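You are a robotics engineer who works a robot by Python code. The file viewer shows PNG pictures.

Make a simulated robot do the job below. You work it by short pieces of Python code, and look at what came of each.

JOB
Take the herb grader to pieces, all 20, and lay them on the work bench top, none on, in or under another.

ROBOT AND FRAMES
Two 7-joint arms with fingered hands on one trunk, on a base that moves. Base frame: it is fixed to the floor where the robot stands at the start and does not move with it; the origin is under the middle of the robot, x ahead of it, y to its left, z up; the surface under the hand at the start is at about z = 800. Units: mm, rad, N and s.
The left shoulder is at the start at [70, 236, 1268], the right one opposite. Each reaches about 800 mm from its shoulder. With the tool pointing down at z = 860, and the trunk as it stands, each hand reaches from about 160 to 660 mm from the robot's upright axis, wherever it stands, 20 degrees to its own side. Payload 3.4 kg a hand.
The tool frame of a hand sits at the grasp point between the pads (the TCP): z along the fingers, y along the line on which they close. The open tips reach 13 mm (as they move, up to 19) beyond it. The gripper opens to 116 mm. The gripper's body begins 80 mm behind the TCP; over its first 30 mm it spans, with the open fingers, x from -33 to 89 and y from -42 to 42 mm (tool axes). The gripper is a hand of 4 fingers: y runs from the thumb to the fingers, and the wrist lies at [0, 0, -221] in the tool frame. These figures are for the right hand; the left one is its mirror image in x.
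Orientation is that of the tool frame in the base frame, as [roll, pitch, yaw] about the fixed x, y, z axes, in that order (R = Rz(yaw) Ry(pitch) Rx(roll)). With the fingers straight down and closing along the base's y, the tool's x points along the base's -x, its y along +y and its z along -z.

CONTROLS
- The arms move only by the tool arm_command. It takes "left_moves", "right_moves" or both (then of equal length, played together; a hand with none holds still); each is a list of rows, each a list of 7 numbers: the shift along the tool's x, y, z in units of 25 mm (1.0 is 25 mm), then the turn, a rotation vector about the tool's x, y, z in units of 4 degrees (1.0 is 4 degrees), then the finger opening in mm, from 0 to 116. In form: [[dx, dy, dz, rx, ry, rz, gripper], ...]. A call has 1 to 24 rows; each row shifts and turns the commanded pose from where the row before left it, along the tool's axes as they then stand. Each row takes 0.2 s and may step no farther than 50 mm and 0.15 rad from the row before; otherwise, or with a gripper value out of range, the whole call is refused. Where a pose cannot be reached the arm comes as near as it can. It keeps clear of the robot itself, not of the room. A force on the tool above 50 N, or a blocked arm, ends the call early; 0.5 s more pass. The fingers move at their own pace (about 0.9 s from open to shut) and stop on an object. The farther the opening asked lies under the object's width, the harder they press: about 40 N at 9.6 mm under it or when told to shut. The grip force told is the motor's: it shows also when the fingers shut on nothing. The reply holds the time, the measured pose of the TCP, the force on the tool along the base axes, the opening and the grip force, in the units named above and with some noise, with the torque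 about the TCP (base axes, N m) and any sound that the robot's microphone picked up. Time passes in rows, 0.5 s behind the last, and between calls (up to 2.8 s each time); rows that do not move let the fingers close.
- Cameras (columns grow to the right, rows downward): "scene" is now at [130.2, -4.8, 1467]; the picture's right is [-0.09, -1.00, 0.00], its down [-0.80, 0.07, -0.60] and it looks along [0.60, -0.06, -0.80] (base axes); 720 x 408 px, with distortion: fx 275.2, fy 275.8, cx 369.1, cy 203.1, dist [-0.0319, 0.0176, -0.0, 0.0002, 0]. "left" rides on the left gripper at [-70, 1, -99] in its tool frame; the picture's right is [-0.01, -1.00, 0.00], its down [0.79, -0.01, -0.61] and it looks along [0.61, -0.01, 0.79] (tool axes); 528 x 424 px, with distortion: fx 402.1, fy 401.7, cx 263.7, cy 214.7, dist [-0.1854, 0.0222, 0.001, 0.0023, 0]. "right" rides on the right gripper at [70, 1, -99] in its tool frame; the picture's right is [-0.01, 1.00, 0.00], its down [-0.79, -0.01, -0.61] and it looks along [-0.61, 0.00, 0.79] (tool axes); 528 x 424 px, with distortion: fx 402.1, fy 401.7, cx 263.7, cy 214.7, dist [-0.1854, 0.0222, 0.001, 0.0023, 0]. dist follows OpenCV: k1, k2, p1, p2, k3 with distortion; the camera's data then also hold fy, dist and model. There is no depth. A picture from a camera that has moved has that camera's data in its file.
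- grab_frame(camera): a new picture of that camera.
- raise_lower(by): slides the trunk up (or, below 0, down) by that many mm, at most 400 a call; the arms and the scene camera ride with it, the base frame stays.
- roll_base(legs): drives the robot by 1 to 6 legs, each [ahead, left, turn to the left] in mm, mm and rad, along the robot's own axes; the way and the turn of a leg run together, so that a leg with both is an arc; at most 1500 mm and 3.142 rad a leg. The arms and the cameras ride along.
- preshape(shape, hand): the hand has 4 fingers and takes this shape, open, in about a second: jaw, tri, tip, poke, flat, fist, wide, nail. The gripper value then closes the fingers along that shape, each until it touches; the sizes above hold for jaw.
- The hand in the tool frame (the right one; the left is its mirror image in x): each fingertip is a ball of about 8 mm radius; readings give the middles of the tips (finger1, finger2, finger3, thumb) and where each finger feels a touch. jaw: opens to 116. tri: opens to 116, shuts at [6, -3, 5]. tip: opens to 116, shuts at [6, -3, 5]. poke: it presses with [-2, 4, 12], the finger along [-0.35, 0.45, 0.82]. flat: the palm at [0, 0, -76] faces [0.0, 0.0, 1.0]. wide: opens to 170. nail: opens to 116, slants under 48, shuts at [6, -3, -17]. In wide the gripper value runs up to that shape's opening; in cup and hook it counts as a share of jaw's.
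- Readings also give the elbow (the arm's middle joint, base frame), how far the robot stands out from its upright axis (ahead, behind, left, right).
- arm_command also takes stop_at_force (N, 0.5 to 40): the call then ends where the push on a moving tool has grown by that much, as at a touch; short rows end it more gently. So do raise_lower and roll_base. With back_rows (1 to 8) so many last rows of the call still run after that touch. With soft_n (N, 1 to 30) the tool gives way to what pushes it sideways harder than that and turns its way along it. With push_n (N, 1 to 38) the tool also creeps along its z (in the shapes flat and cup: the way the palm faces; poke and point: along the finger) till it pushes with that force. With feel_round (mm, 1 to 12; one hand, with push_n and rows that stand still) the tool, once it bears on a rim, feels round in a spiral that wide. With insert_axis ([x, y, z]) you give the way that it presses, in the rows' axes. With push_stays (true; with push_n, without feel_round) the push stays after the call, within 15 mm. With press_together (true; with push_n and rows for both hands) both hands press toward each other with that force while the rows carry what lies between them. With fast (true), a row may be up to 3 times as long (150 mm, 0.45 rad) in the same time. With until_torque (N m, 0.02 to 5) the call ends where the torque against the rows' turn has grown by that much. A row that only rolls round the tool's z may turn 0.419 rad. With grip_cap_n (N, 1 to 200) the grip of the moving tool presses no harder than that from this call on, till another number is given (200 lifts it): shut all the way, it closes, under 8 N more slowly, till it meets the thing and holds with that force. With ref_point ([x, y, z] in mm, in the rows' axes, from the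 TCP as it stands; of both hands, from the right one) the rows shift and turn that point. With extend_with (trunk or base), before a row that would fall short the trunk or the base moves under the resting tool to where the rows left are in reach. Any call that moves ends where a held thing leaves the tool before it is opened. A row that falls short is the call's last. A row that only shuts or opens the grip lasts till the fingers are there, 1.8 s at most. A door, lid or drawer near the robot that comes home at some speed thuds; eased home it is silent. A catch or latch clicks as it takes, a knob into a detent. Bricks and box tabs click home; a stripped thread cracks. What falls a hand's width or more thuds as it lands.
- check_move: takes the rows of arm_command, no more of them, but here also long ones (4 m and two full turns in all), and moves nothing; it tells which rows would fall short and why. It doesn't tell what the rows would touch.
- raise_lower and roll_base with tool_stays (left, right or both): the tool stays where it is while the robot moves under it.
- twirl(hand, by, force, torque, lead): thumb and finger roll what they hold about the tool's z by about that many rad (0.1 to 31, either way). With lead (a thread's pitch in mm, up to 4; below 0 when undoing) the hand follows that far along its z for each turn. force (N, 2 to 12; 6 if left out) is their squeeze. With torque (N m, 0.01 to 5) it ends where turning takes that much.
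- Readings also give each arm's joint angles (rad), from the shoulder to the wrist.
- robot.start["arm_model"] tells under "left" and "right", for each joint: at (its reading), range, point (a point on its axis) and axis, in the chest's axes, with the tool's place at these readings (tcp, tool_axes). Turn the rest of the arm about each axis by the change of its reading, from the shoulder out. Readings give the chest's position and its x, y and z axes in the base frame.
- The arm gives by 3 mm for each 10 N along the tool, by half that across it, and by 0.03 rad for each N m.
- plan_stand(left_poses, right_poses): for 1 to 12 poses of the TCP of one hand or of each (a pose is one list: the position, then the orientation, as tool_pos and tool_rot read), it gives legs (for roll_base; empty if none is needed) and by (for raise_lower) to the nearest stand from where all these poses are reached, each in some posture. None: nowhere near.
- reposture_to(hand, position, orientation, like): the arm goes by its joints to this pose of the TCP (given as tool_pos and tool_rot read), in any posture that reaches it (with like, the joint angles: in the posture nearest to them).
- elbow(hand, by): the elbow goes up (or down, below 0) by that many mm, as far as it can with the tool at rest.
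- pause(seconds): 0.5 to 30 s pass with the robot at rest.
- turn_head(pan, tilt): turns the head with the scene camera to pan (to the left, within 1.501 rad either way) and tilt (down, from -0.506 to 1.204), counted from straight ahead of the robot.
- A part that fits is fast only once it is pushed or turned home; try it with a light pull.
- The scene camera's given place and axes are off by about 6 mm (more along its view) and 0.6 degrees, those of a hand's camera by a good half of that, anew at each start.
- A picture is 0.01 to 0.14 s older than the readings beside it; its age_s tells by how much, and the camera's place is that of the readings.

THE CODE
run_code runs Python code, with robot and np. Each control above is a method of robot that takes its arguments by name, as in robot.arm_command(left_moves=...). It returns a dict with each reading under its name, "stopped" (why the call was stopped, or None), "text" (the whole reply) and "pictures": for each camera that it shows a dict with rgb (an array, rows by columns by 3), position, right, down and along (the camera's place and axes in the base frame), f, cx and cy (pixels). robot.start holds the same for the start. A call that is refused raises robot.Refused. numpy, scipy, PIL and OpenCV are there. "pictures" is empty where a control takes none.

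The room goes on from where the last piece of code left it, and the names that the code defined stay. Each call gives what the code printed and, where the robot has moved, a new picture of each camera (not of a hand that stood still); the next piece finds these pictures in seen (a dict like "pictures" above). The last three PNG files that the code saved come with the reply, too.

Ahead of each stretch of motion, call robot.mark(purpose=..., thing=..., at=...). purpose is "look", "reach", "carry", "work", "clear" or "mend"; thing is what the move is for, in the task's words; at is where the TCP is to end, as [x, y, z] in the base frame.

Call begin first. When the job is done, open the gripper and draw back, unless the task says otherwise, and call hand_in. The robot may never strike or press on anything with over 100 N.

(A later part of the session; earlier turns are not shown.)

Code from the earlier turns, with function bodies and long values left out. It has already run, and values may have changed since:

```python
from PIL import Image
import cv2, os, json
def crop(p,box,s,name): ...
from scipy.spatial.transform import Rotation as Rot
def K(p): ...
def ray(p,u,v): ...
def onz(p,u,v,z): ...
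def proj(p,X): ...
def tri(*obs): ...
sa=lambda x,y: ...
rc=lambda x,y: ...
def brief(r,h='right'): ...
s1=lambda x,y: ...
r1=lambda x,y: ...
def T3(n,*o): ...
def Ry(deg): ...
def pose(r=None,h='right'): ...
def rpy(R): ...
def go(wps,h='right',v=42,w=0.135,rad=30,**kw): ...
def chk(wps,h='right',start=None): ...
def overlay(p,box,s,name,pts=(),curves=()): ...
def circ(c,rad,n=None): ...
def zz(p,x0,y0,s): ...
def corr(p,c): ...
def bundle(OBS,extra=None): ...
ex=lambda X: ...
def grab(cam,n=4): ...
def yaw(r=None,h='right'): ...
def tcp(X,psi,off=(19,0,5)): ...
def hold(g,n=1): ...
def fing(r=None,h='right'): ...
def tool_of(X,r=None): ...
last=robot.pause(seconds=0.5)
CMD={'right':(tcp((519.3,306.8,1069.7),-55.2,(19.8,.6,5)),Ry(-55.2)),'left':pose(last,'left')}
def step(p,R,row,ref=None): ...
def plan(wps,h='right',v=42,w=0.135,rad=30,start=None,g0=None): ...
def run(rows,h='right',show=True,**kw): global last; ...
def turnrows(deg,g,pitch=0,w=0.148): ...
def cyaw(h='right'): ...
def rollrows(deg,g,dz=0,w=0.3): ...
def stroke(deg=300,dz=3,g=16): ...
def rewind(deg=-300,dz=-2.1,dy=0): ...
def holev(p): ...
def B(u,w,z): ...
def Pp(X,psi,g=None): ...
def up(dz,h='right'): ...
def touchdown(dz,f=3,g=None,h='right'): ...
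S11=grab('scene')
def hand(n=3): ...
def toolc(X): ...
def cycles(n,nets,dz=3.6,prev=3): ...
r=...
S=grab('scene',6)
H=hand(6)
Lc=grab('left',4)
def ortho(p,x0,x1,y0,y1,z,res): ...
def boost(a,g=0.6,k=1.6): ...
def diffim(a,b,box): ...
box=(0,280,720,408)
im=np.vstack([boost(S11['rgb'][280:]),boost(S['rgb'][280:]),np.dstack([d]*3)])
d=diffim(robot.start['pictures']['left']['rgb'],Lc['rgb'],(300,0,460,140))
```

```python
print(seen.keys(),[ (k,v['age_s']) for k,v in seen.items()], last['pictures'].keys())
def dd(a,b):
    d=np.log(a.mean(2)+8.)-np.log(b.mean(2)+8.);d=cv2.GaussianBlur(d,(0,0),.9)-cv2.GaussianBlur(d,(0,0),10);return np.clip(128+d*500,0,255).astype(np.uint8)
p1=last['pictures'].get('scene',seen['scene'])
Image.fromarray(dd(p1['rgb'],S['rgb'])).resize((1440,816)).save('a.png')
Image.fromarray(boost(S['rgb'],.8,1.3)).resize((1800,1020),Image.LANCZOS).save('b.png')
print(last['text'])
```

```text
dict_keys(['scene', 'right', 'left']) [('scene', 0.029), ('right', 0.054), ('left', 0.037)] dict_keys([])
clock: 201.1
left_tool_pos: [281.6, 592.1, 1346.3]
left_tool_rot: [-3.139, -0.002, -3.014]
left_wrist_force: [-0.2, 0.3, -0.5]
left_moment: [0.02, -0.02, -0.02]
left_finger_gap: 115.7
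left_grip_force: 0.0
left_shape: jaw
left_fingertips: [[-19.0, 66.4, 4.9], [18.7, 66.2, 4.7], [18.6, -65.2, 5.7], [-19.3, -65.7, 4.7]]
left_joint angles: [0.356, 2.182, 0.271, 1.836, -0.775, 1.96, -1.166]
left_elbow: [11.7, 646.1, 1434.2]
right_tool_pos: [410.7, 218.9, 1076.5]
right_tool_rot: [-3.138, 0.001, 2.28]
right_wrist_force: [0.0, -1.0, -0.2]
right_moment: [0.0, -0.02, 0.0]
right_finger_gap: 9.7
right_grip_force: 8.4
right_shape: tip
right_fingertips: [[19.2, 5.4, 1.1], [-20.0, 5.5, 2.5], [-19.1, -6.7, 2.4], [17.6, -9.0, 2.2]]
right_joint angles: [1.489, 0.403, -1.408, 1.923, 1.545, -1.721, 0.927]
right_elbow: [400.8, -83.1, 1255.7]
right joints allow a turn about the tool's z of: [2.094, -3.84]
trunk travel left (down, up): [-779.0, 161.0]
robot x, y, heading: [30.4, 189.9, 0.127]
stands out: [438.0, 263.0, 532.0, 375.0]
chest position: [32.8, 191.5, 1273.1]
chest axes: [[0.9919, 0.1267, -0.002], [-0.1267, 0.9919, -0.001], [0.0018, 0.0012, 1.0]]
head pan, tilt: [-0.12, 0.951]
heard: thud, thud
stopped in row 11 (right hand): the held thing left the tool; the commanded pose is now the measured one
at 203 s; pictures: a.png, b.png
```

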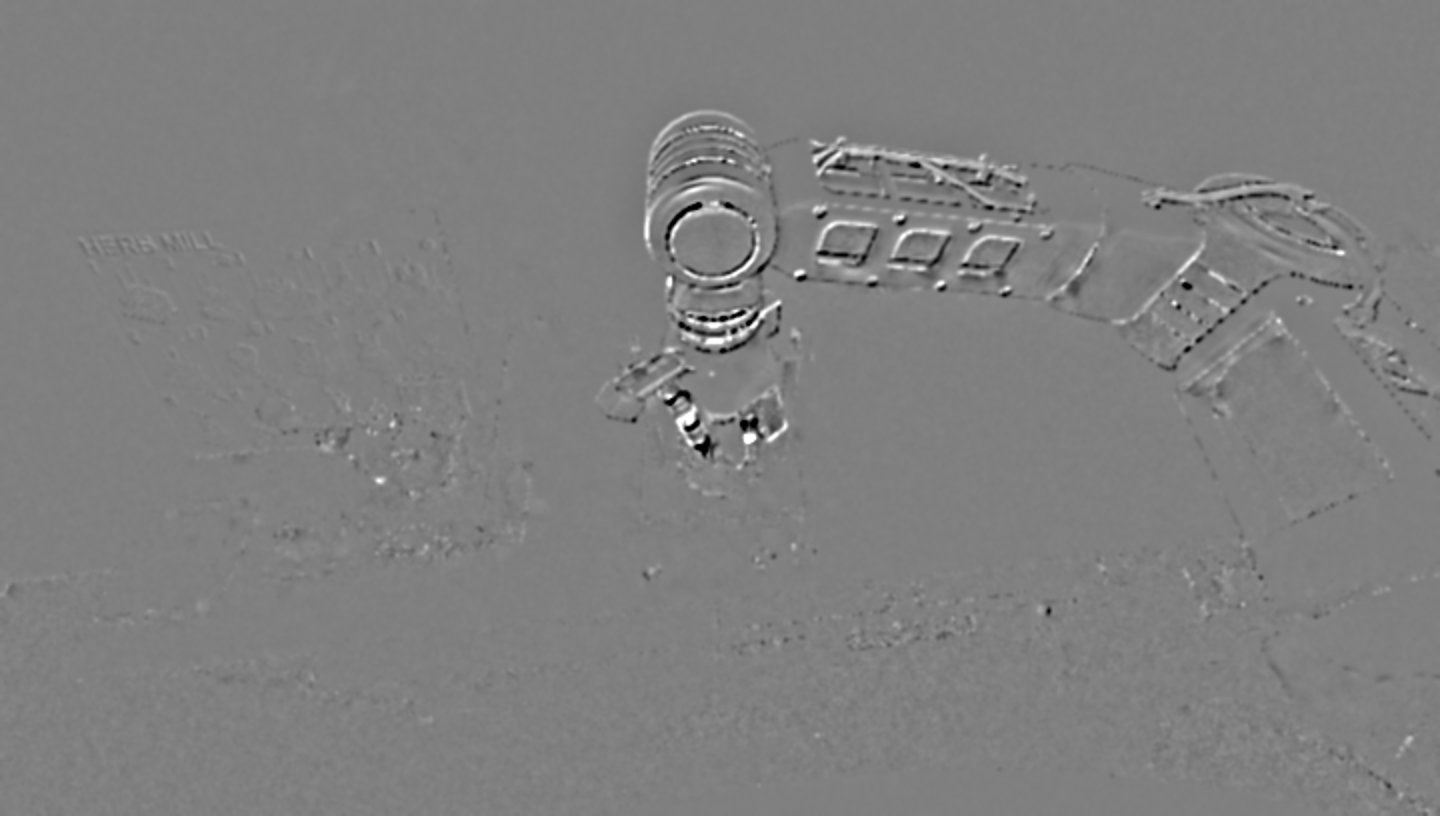

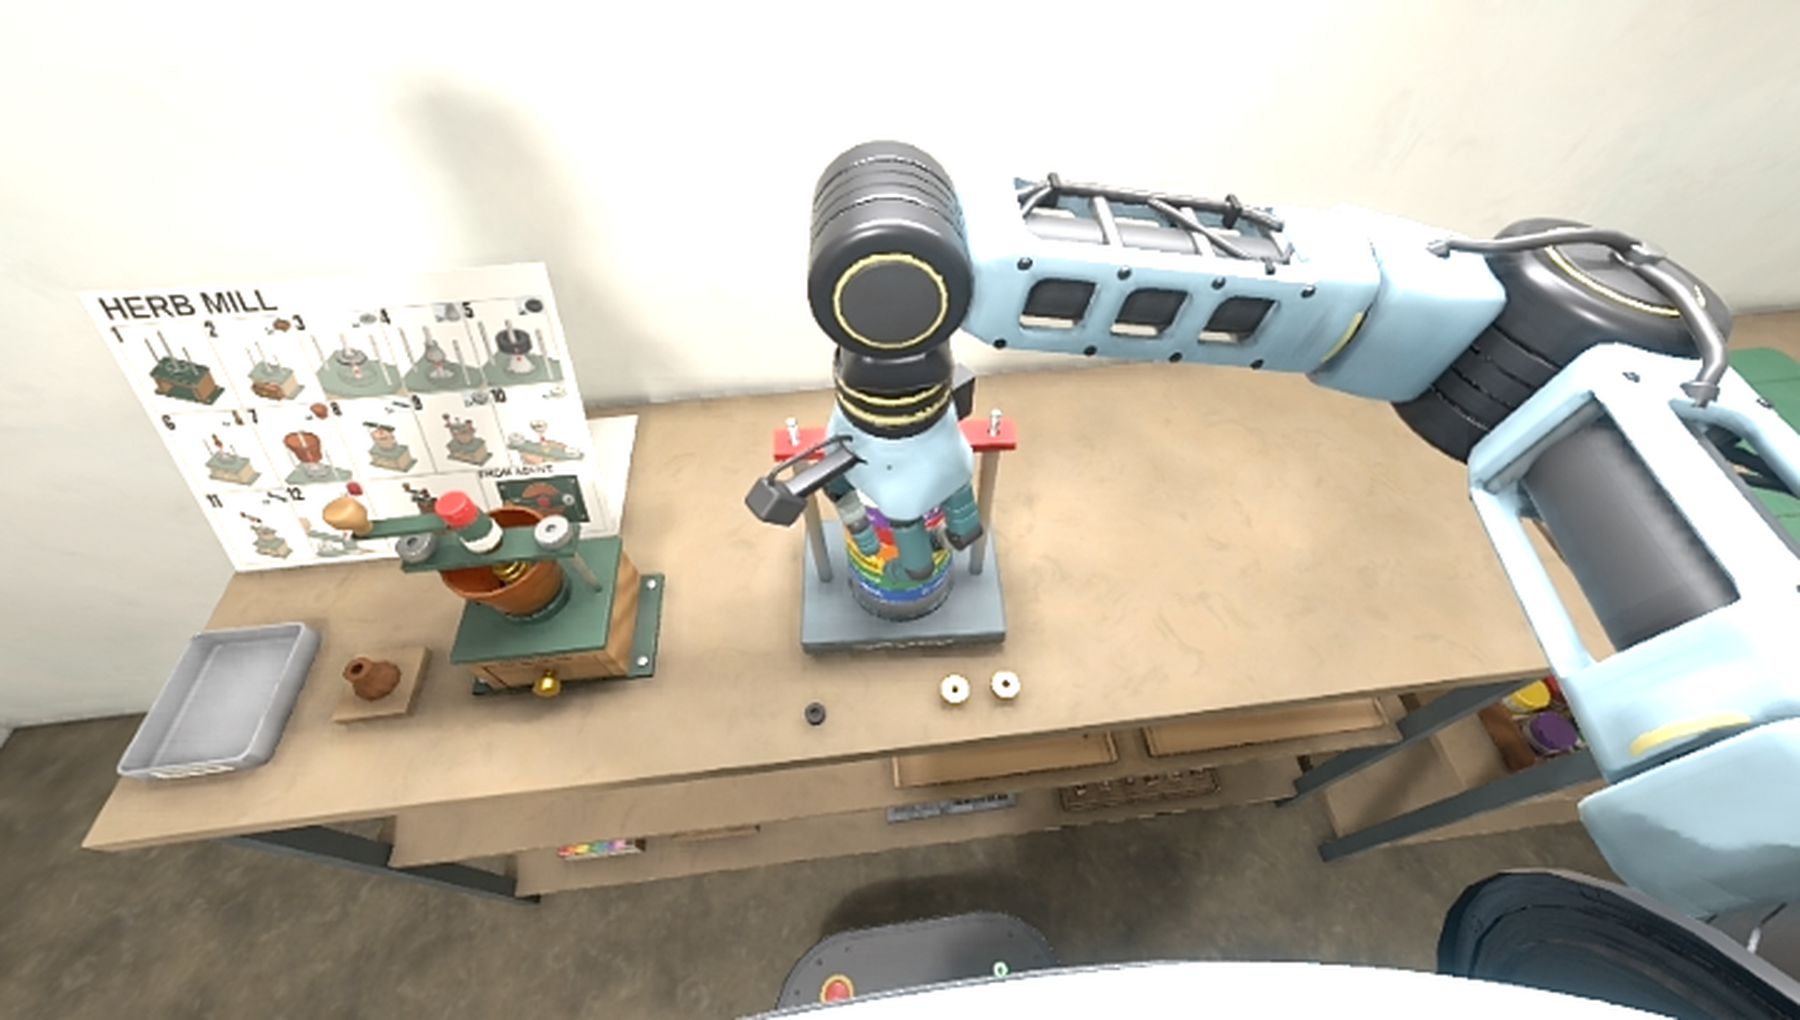

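```python
C=np.array([525.,227.3])
robot.mark(purpose='reach',thing='clamp bar',at=[*C,1053])
r=go([((470,224,1120),-72,44),((*C,1112),-86.6,56)],rad=40)
H=hand(5);S=grab('scene',6)
overlay(H,(0,0,528,424),2.4,'a.png',[],[circ((*C,1043),19),circ((*C,1023),53),circ((529.8,147.3,1074),3),circ((520.2,307.3,1074),3)])
crop(S,(230,110,500,320),5,'b.png')
```

```text
t 204.4 stop None pos [ 525.6  227.5 1113.5] err [0.6 0.2 1.5] yaw -86.3 F [0.3, 0.3, -1.1] gap 54.8 gf 0.1 elb [405.7, -48.0, 1279.7]
  >> ["right joints allow a turn about the tool's z of: [1.745, -4.189]"]
at 204 s; pictures: scene, right, a.png, b.png
```

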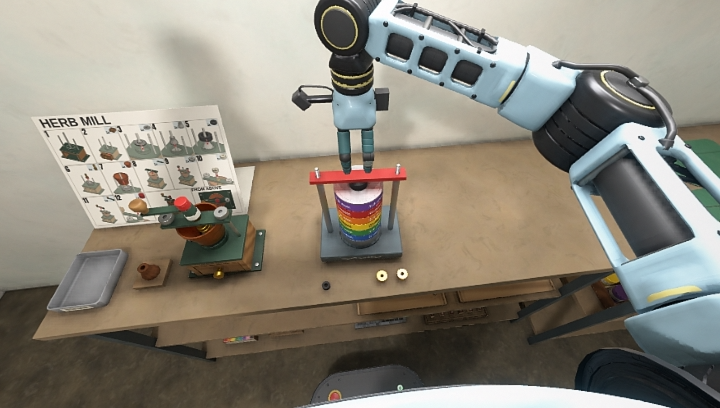

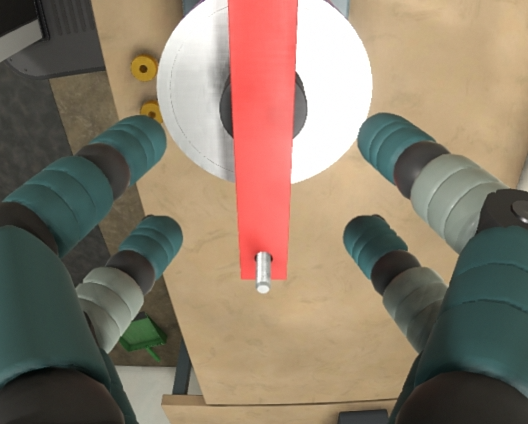

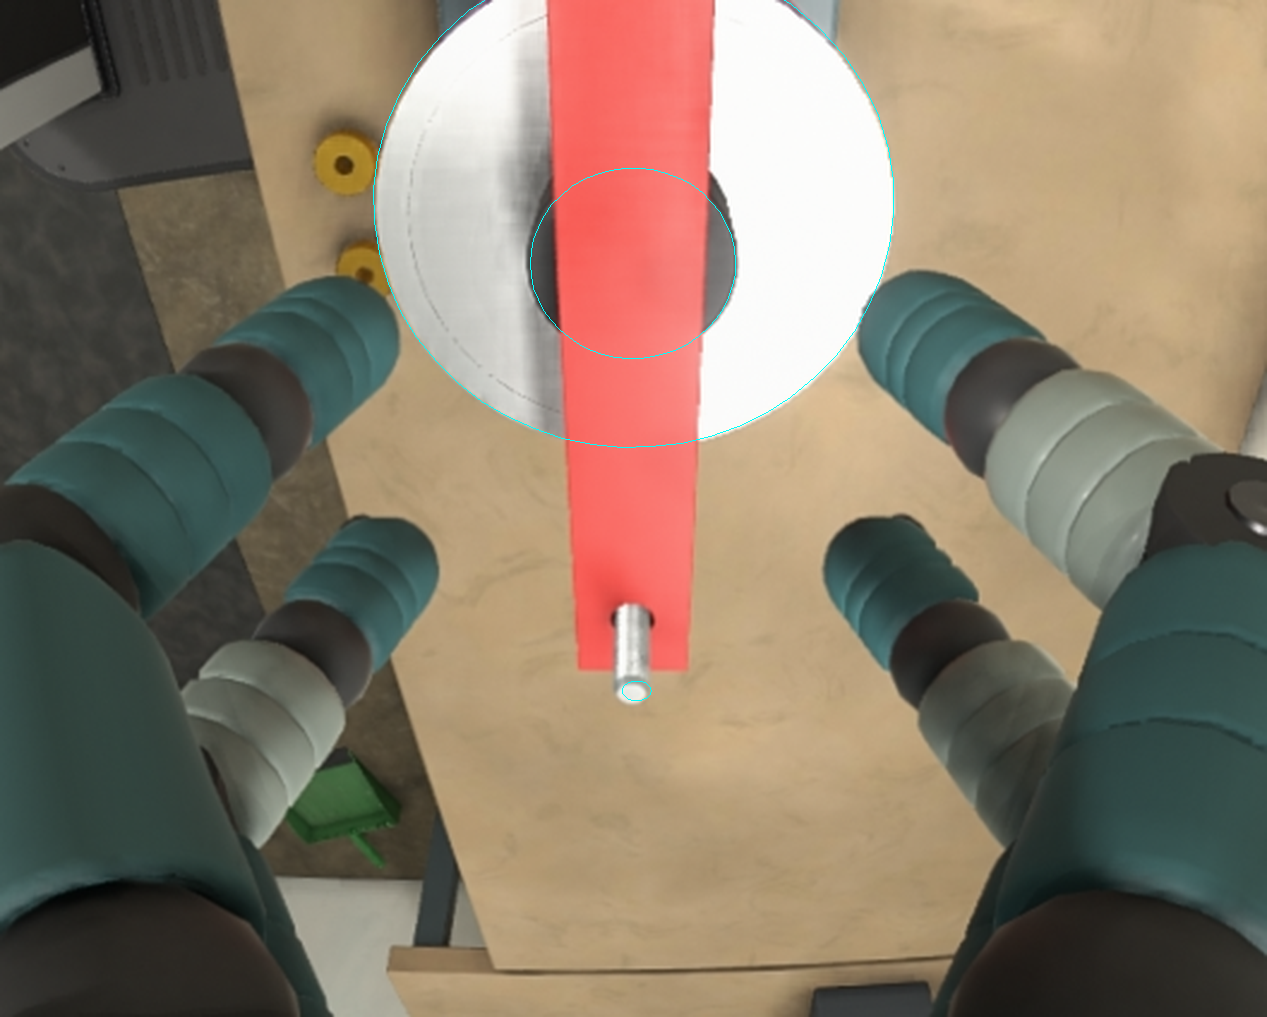

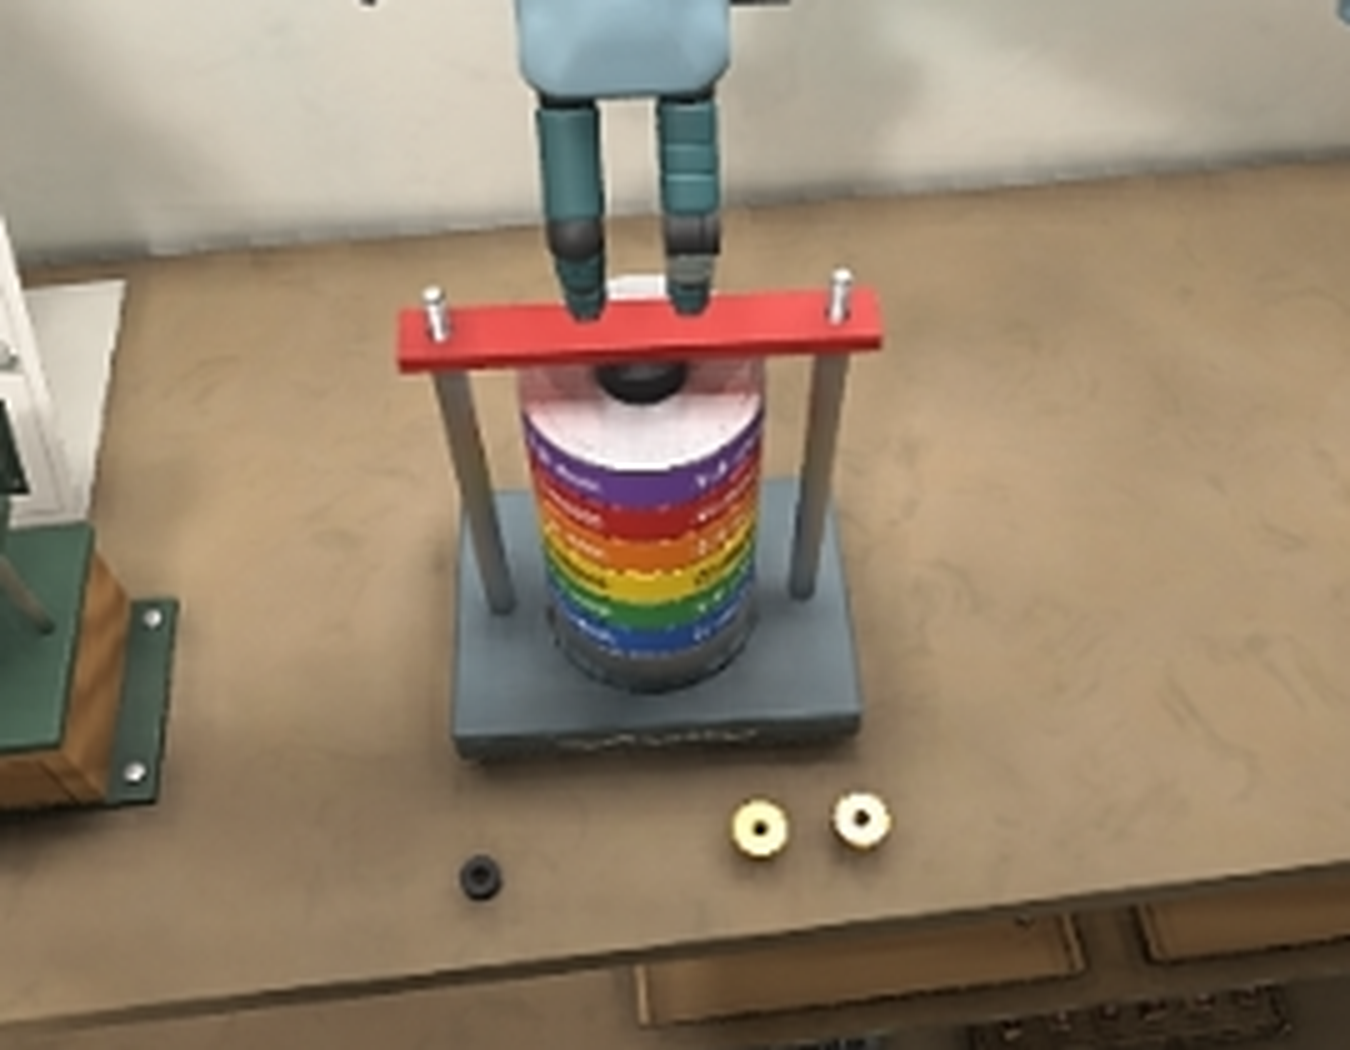

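```python
Lold=seen['left'];Lc=grab('left',10);print(Lold['position'],Lc['position'])
d=diffim(Lold['rgb'],Lc['rgb'],(0,0,528,400))
Image.fromarray(d).resize((1320,1000)).save('a.png')
Image.fromarray(boost(Lc['rgb'][90:340,230:470],.7,2.6)).resize((1200,1250),Image.LANCZOS).save('b.png')
Image.fromarray(boost(H['rgb'][0:400,0:200],.7,2.2)).resize((600,1200),Image.LANCZOS).save('c.png')
```

```text
[ 350.5  604.5 1446.2] [ 350.5  604.5 1446.2]
at 204 s; pictures: a.png, b.png, c.png
```

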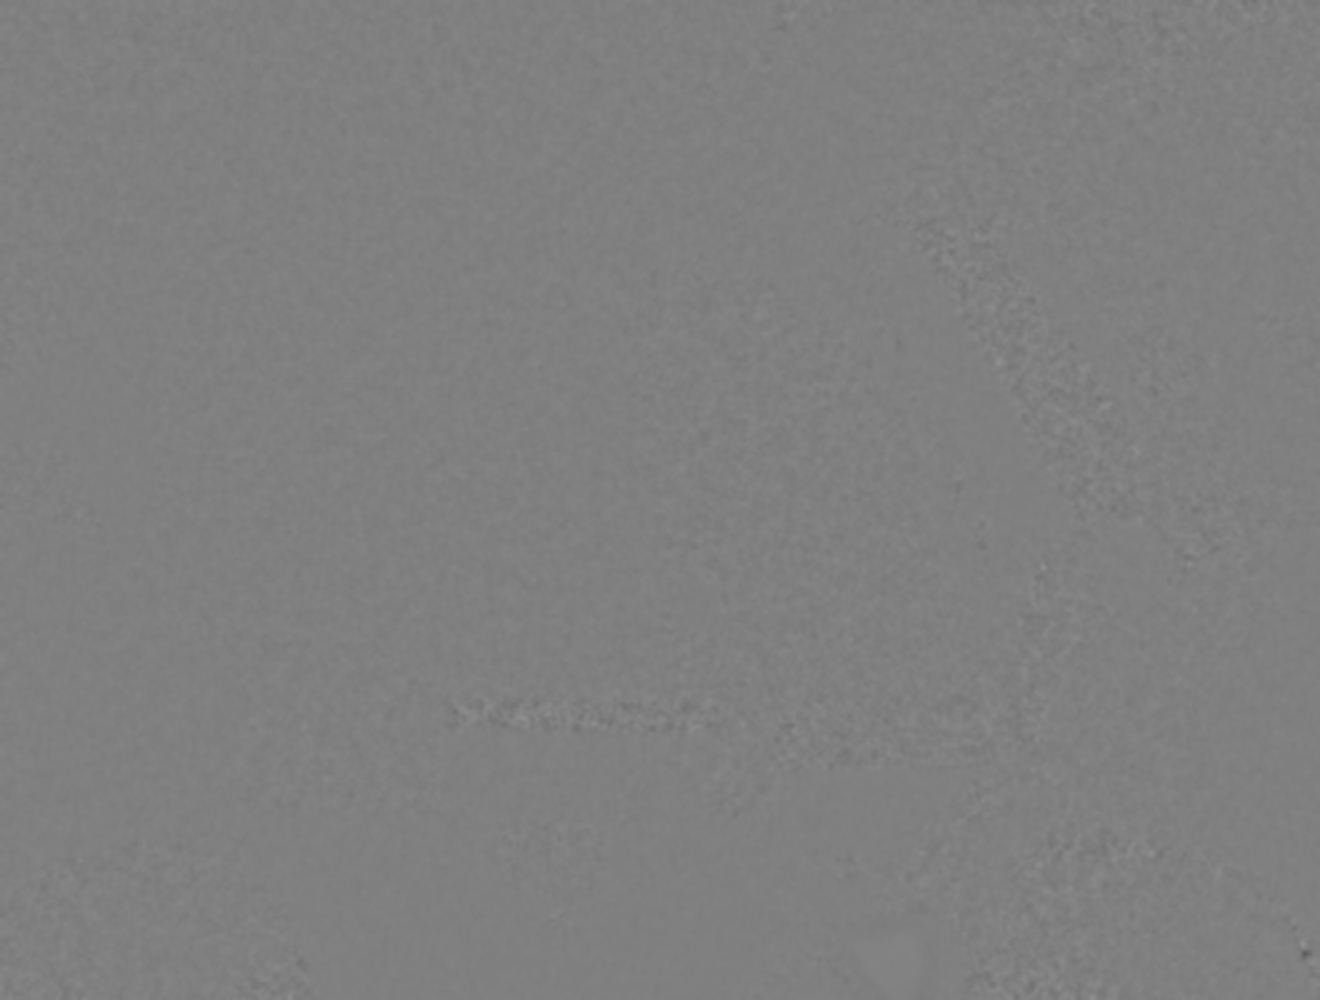

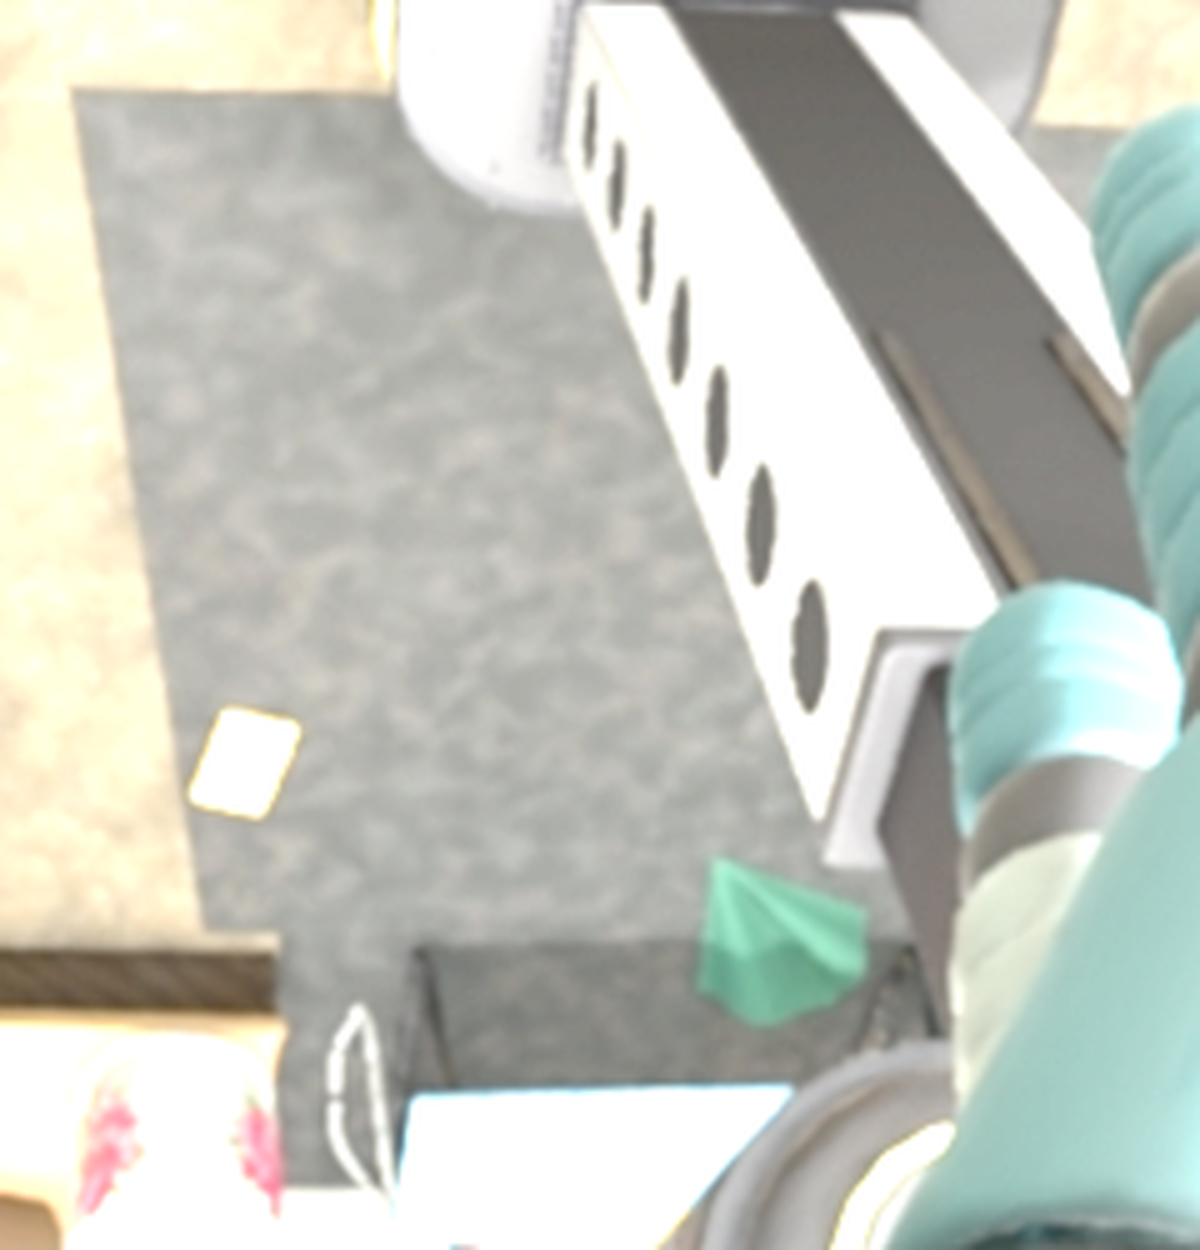

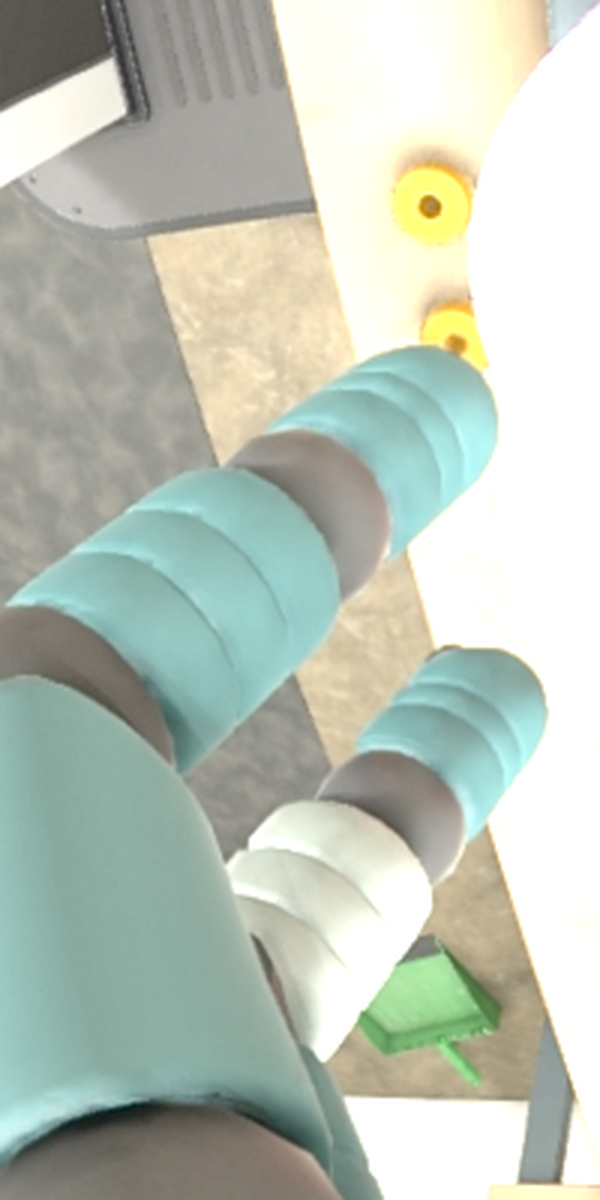

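```python
def ortho(p,x0,x1,y0,y1,z,res):
    xs=np.arange(x1,x0,-res);ys=np.arange(y1,y0,-res);Xg,Yg=np.meshgrid(xs,ys,indexing='ij')
    X=np.c_[Xg.ravel(),Yg.ravel(),np.full(Xg.size,z)]-p['position'];d=X@p['along'];a=X@p['right']/d;b=X@p['down']/d
    r2=a*a+b*b;k1,k2,p1,p2,_=p['dist'];s=1+k1*r2+k2*r2*r2
    u=p['cx']+p['f']*(a*s+2*p1*a*b+p2*(r2+2*a*a));v=p['cy']+p['fy']*(b*s+p1*(r2+2*b*b)+2*p2*a*b);bad=(d<=0)|(r2>(1.2 if p['f']>350 else 3));u[bad]=-9;v[bad]=-9
    return cv2.remap(p['rgb'],u.reshape(Xg.shape).astype(np.float32),v.reshape(Xg.shape).astype(np.float32),cv2.INTER_CUBIC)
ims=[boost(ortho(p,-1000,800,-1200,1800,5,4),.7,1.8) for p in (S,Lc,H)]
Image.fromarray(np.vstack(ims)).save('a.png')
```

```text
at 204 s; pictures: a.png
```

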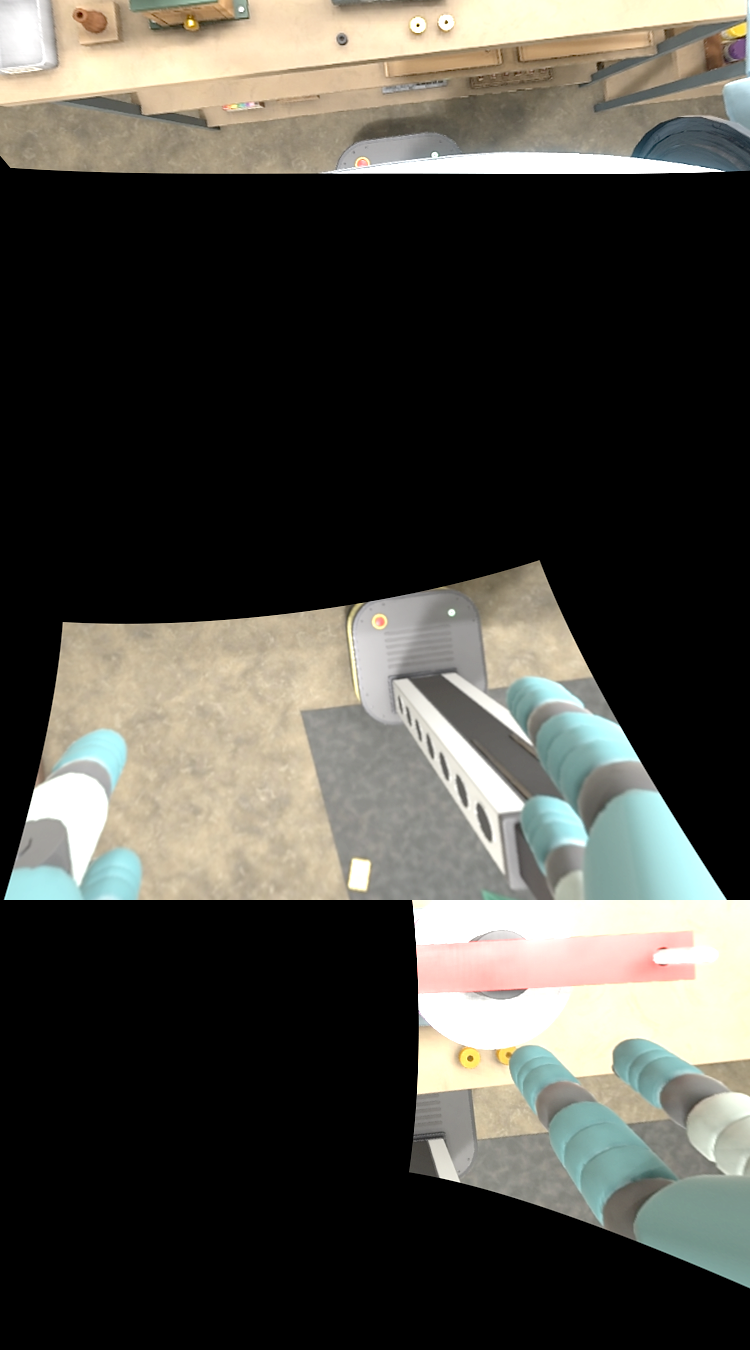

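```python
robot.mark(purpose='reach',thing='clamp bar',at=[*C,1054.5])
r=go([((*C,1054.5),-86.6,46)],v=24)
r=run(hold(14,4),grip_cap_n=14);fing()
crop(hand(),(100,40,428,330),3,'a.png')
```

```text
t 205.8 stop None pos [ 524.5  228.  1055.6] err [-0.5  0.7  1.1] yaw -86.3 F [-0.3, 0.3, 0.1] gap 46.7 gf 0.0 elb [405.6, -53.4, 1253.7]
  >> ["right joints allow a turn about the tool's z of: [1.745, -4.189]"]
t 207.3 stop None pos [ 524.7  228.1 1055.2] err [-0.2  0.7  0.5] yaw -86.3 F [-0.2, -0.1, 0.3] gap 25.2 gf 13.7 elb [405.6, -53.4, 1253.7]
  >> ["right joints allow a turn about the tool's z of: [1.745, -4.189]"]
  tips [[18.6, 18.1, 3.6], [-19.5, 19.0, 3.8], [-19.1, -17.9, 3.9], [17.6, -18.5, 3.7]] touch [[18.7, 13.1, 3.9], [-19.0, 12.4, 4.0], [-18.8, -13.4, 4.6], [17.5, -12.5, 2.2]] M [0.01, 0.0, -0.03] meanF [-0.01, -0.06, 0.12]
at 207 s; pictures: scene, right, a.png
```

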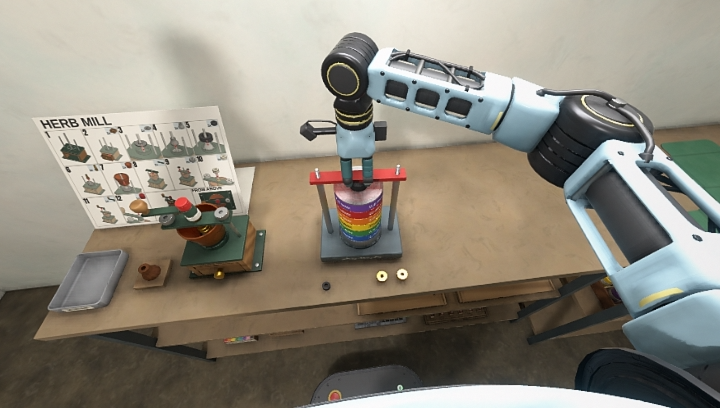

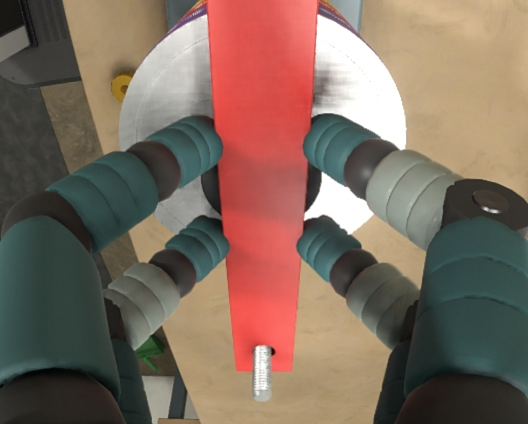

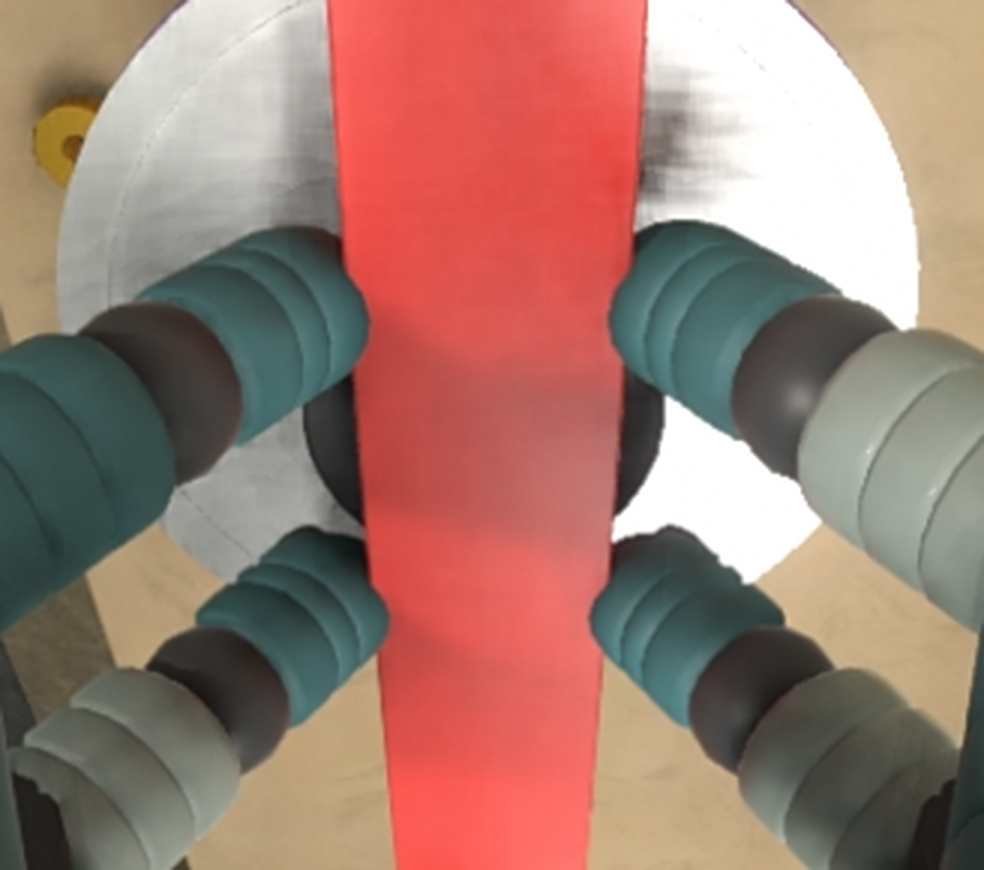

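```python
robot.mark(purpose='carry',thing='clamp bar',at=B(10,325,813).tolist())
r=go([(up(42),None,14)],v=6,stop_at_force=8);fing()
H=hand();S=grab('scene');crop(H,(0,0,528,424),2,'a.png');crop(S,(290,110,440,290),6,'b.png')
```

```text
t 210.2 stop None pos [ 524.2  228.8 1098.4] err [-0.7  1.3  1.7] yaw -86.3 F [0.2, -0.4, -2.0] gap 25.2 gf 14.1 elb [407.1, -45.0, 1272.8]
  >> ["right joints allow a turn about the tool's z of: [1.745, -4.189]"]
  tips [[18.6, 18.1, 3.6], [-19.5, 19.0, 3.8], [-19.1, -17.9, 3.9], [17.6, -18.5, 3.7]] touch [[19.1, 12.6, 4.0], [-18.8, 13.0, 4.1], [-18.7, -12.8, 3.8], [18.2, -12.6, 3.0]] M [0.0, 0.0, 0.04] meanF None
at 210 s; pictures: scene, right, a.png, b.png
```

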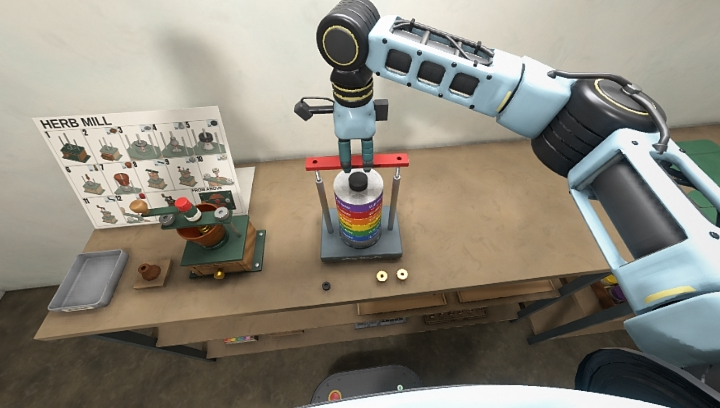

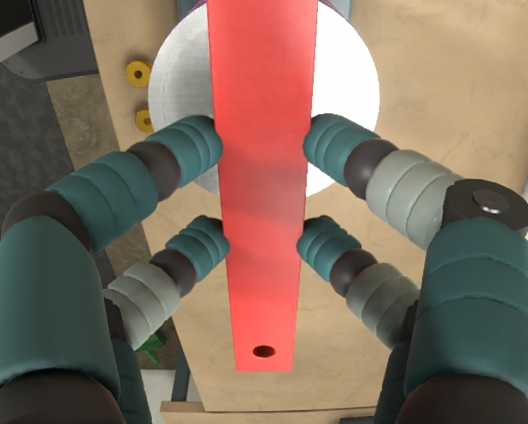

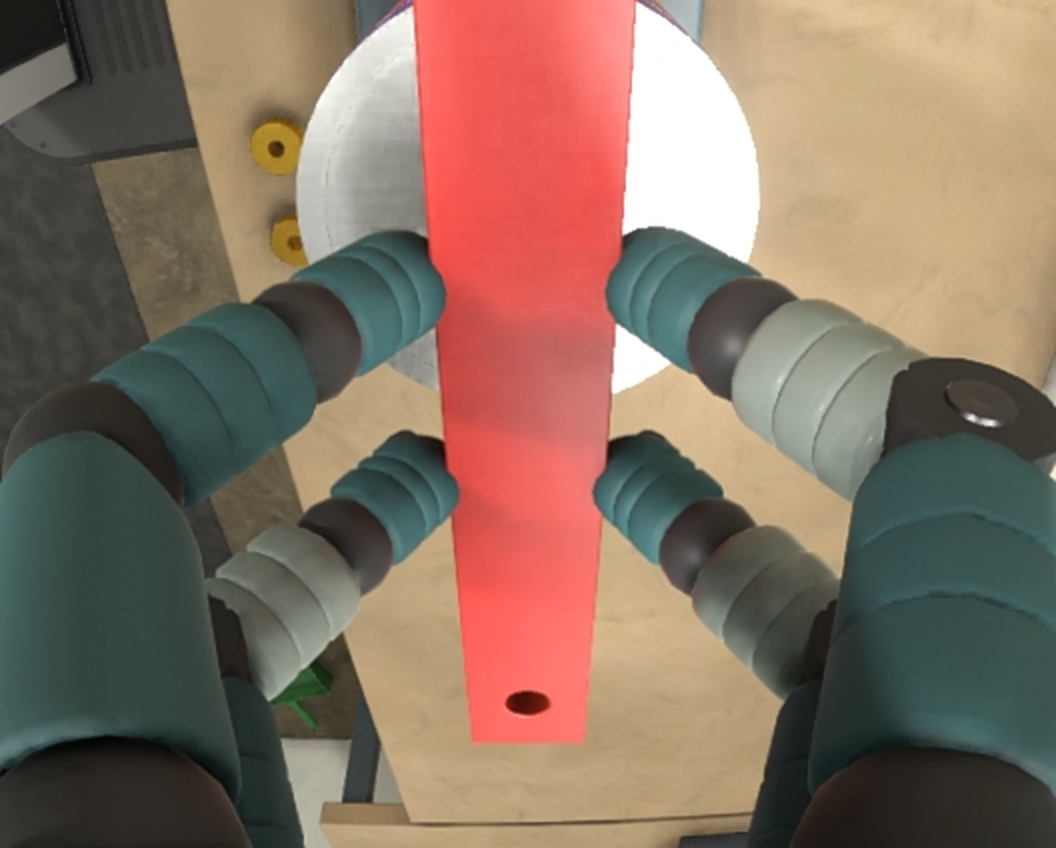

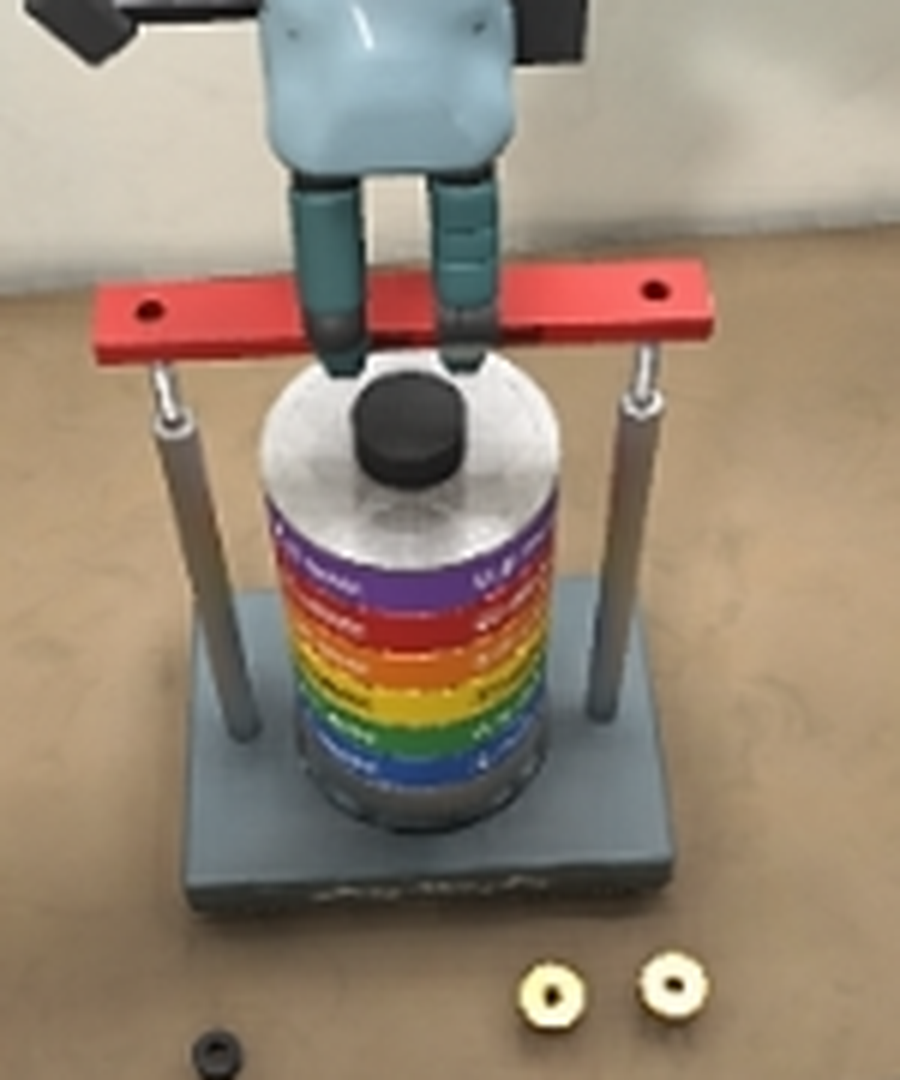

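```python
def based(fn,**kw):
    global last
    b0=np.array(last['robot x, y, heading']);r=fn(**kw);last=r;b1=np.array(r['robot x, y, heading'])
    Rz=Rot.from_euler('z',b1[2]-b0[2]).as_matrix()
    for h in ('right','left'):
        p,R=CMD[h];p=Rz@(p-[*b0[:2],0])+[*b1[:2],0]+[0,0,kw.get('by',0)];R=Rz@R;e=pose(r,h)[0]-p
        CMD[h]=(p+.3*e,R) if np.linalg.norm(e)<6 else pose(r,h);print(h,e,end=' ')
    print('base',b1.tolist(),'stop',r['stopped'],'chest',r['chest position'],[l for l in r['text'].split('\n') if l.startswith('heard')]);return r
r=based(robot.roll_base,legs=[[80,0,0]])
chk([(B(15,320,1060),-82.5),(B(15,320,813),-82.5)],start=CMD['right'])
H=hand();crop(H,(0,0,528,424),2,'a.png')
```

```text
right [ 3.6  2.  -0.2] left [ 3.8  1.3 -1. ] base [109.0, 200.8, 0.124] stop None chest [115.5, 202.3, 1274.3] []
every row is in reach
right fingertips at the last pose, as now bent (base frame): [[710.0, 49.0, 809.0], [715.0, 11.0, 810.0], [679.0, 6.0, 810.0], [674.0, 43.0, 811.0]]
at 212 s; pictures: scene, right, left, a.png
```

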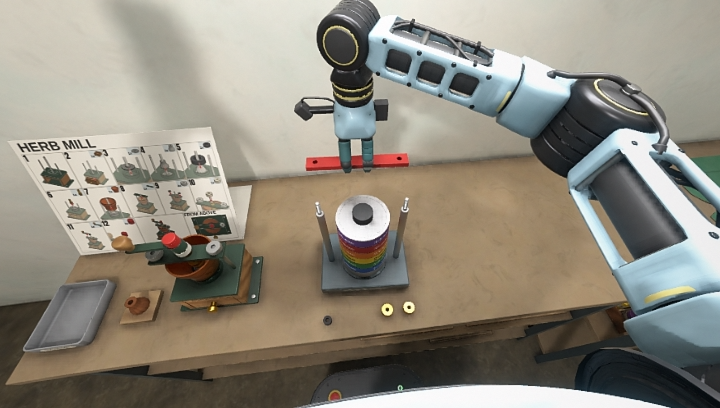

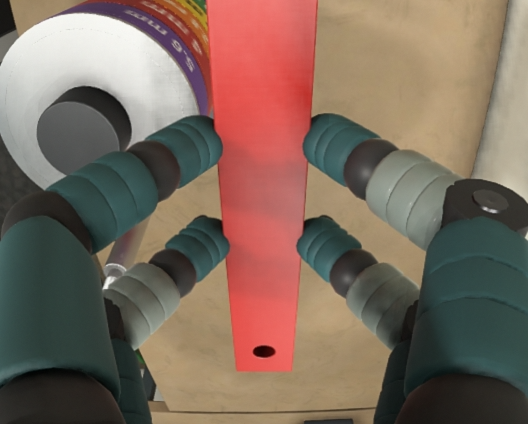

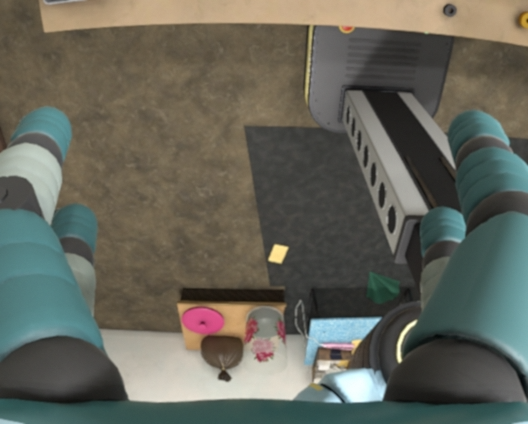

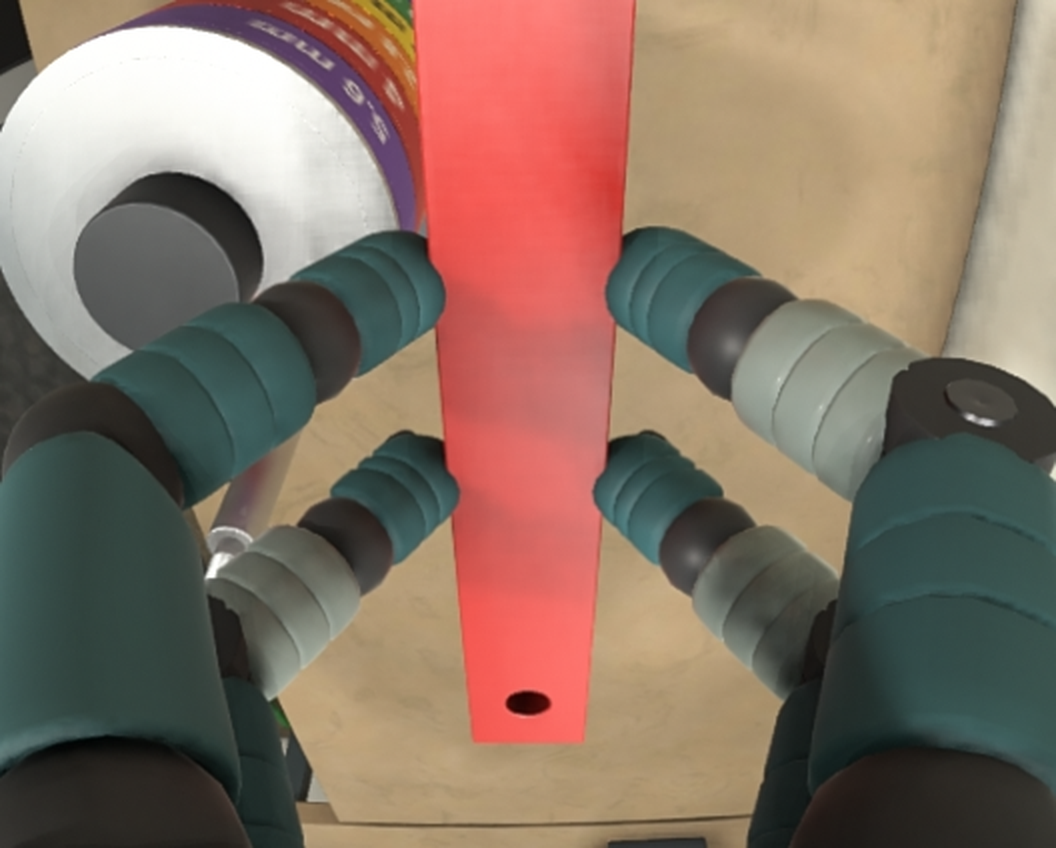

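```python
r=go([(B(-40,300,1095),-83,14),(B(15,320,960),-82.5,14),(B(15,320,823),-82.5,14)],rad=70,v=36)
if not r['stopped']:
    r=touchdown(18,2.5);fing()
    if r['stopped']:
        robot.mark(purpose='clear',thing='clamp bar',at=up(60).tolist())
        r=run(hold(44,2),show=False)
        robot.mark(purpose='reach',thing='lid',at=[*C,1038])
        r=go([(up(80),None,46),(B(-20,260,1100),-70,54),((535,205,1125),-48,60),((*C,1100),-42,62)],rad=50)
        H=hand();S=grab('scene')
        overlay(H,(0,0,528,424),2.2,'a.png',[],[circ((*C,1043),19),circ((*C,1023),19),circ((*C,1023),53),circ((529.8,147.3,1074),3),circ((520.2,307.3,1074),3)])
```

```text
t 215.6 stop None pos [695.1  27.5 823.4] err [0.9 0.8 0.4] yaw -82.4 F [-0.2, 0.8, -0.5] gap 25.2 gf 14.0 elb [446.6, -111.9, 1156.1]
  >> ["right joints allow a turn about the tool's z of: [2.618, -3.491]"]
  CMD reset; diff [ 1.7 -0.1  7.1]
t 217.2 stop stopped in row 5 (right hand): the force on the tool changed by as much as was asked; the commanded pose now lies on the row's line, as far along as the tool got pos [696.1  26.7 812.2] err [ 1.7 -0.1  7.1] yaw -82.4 F [0.0, 0.2, -1.0] gap 25.2 gf 14.4 elb [444.5, -105.9, 1150.2]
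  >> ["right joints allow a turn about the tool's z of: [2.618, -3.316]", "stopped in row 5 (right hand): the force on the tool changed by as much as was asked; the commanded pose now lies on the row's line, as far along as the tool got"]
  tips [[18.6, 18.1, 3.6], [-19.5, 19.0, 3.8], [-19.1, -17.9, 3.9], [17.6, -18.5, 3.7]] touch [[18.9, 12.8, 4.0], [-19.1, 12.7, 4.2], [-18.5, -13.6, 4.4], [17.6, -12.7, 2.9]] M [0.02, -0.02, -0.01] meanF None
  >> ["right joints allow a turn about the tool's z of: [2.618, -3.316]"]
t 222.5 stop None pos [ 523.1  229.7 1101.6] err [-1.9  2.4  1.6] yaw -42.0 F [-0.6, -0.6, 0.0] gap 60.9 gf 0.0 elb [479.5, -71.3, 1270.1]
  >> ["right joints allow a turn about the tool's z of: [2.269, -3.665]"]
at 223 s; pictures: scene, right, left, a.png
```

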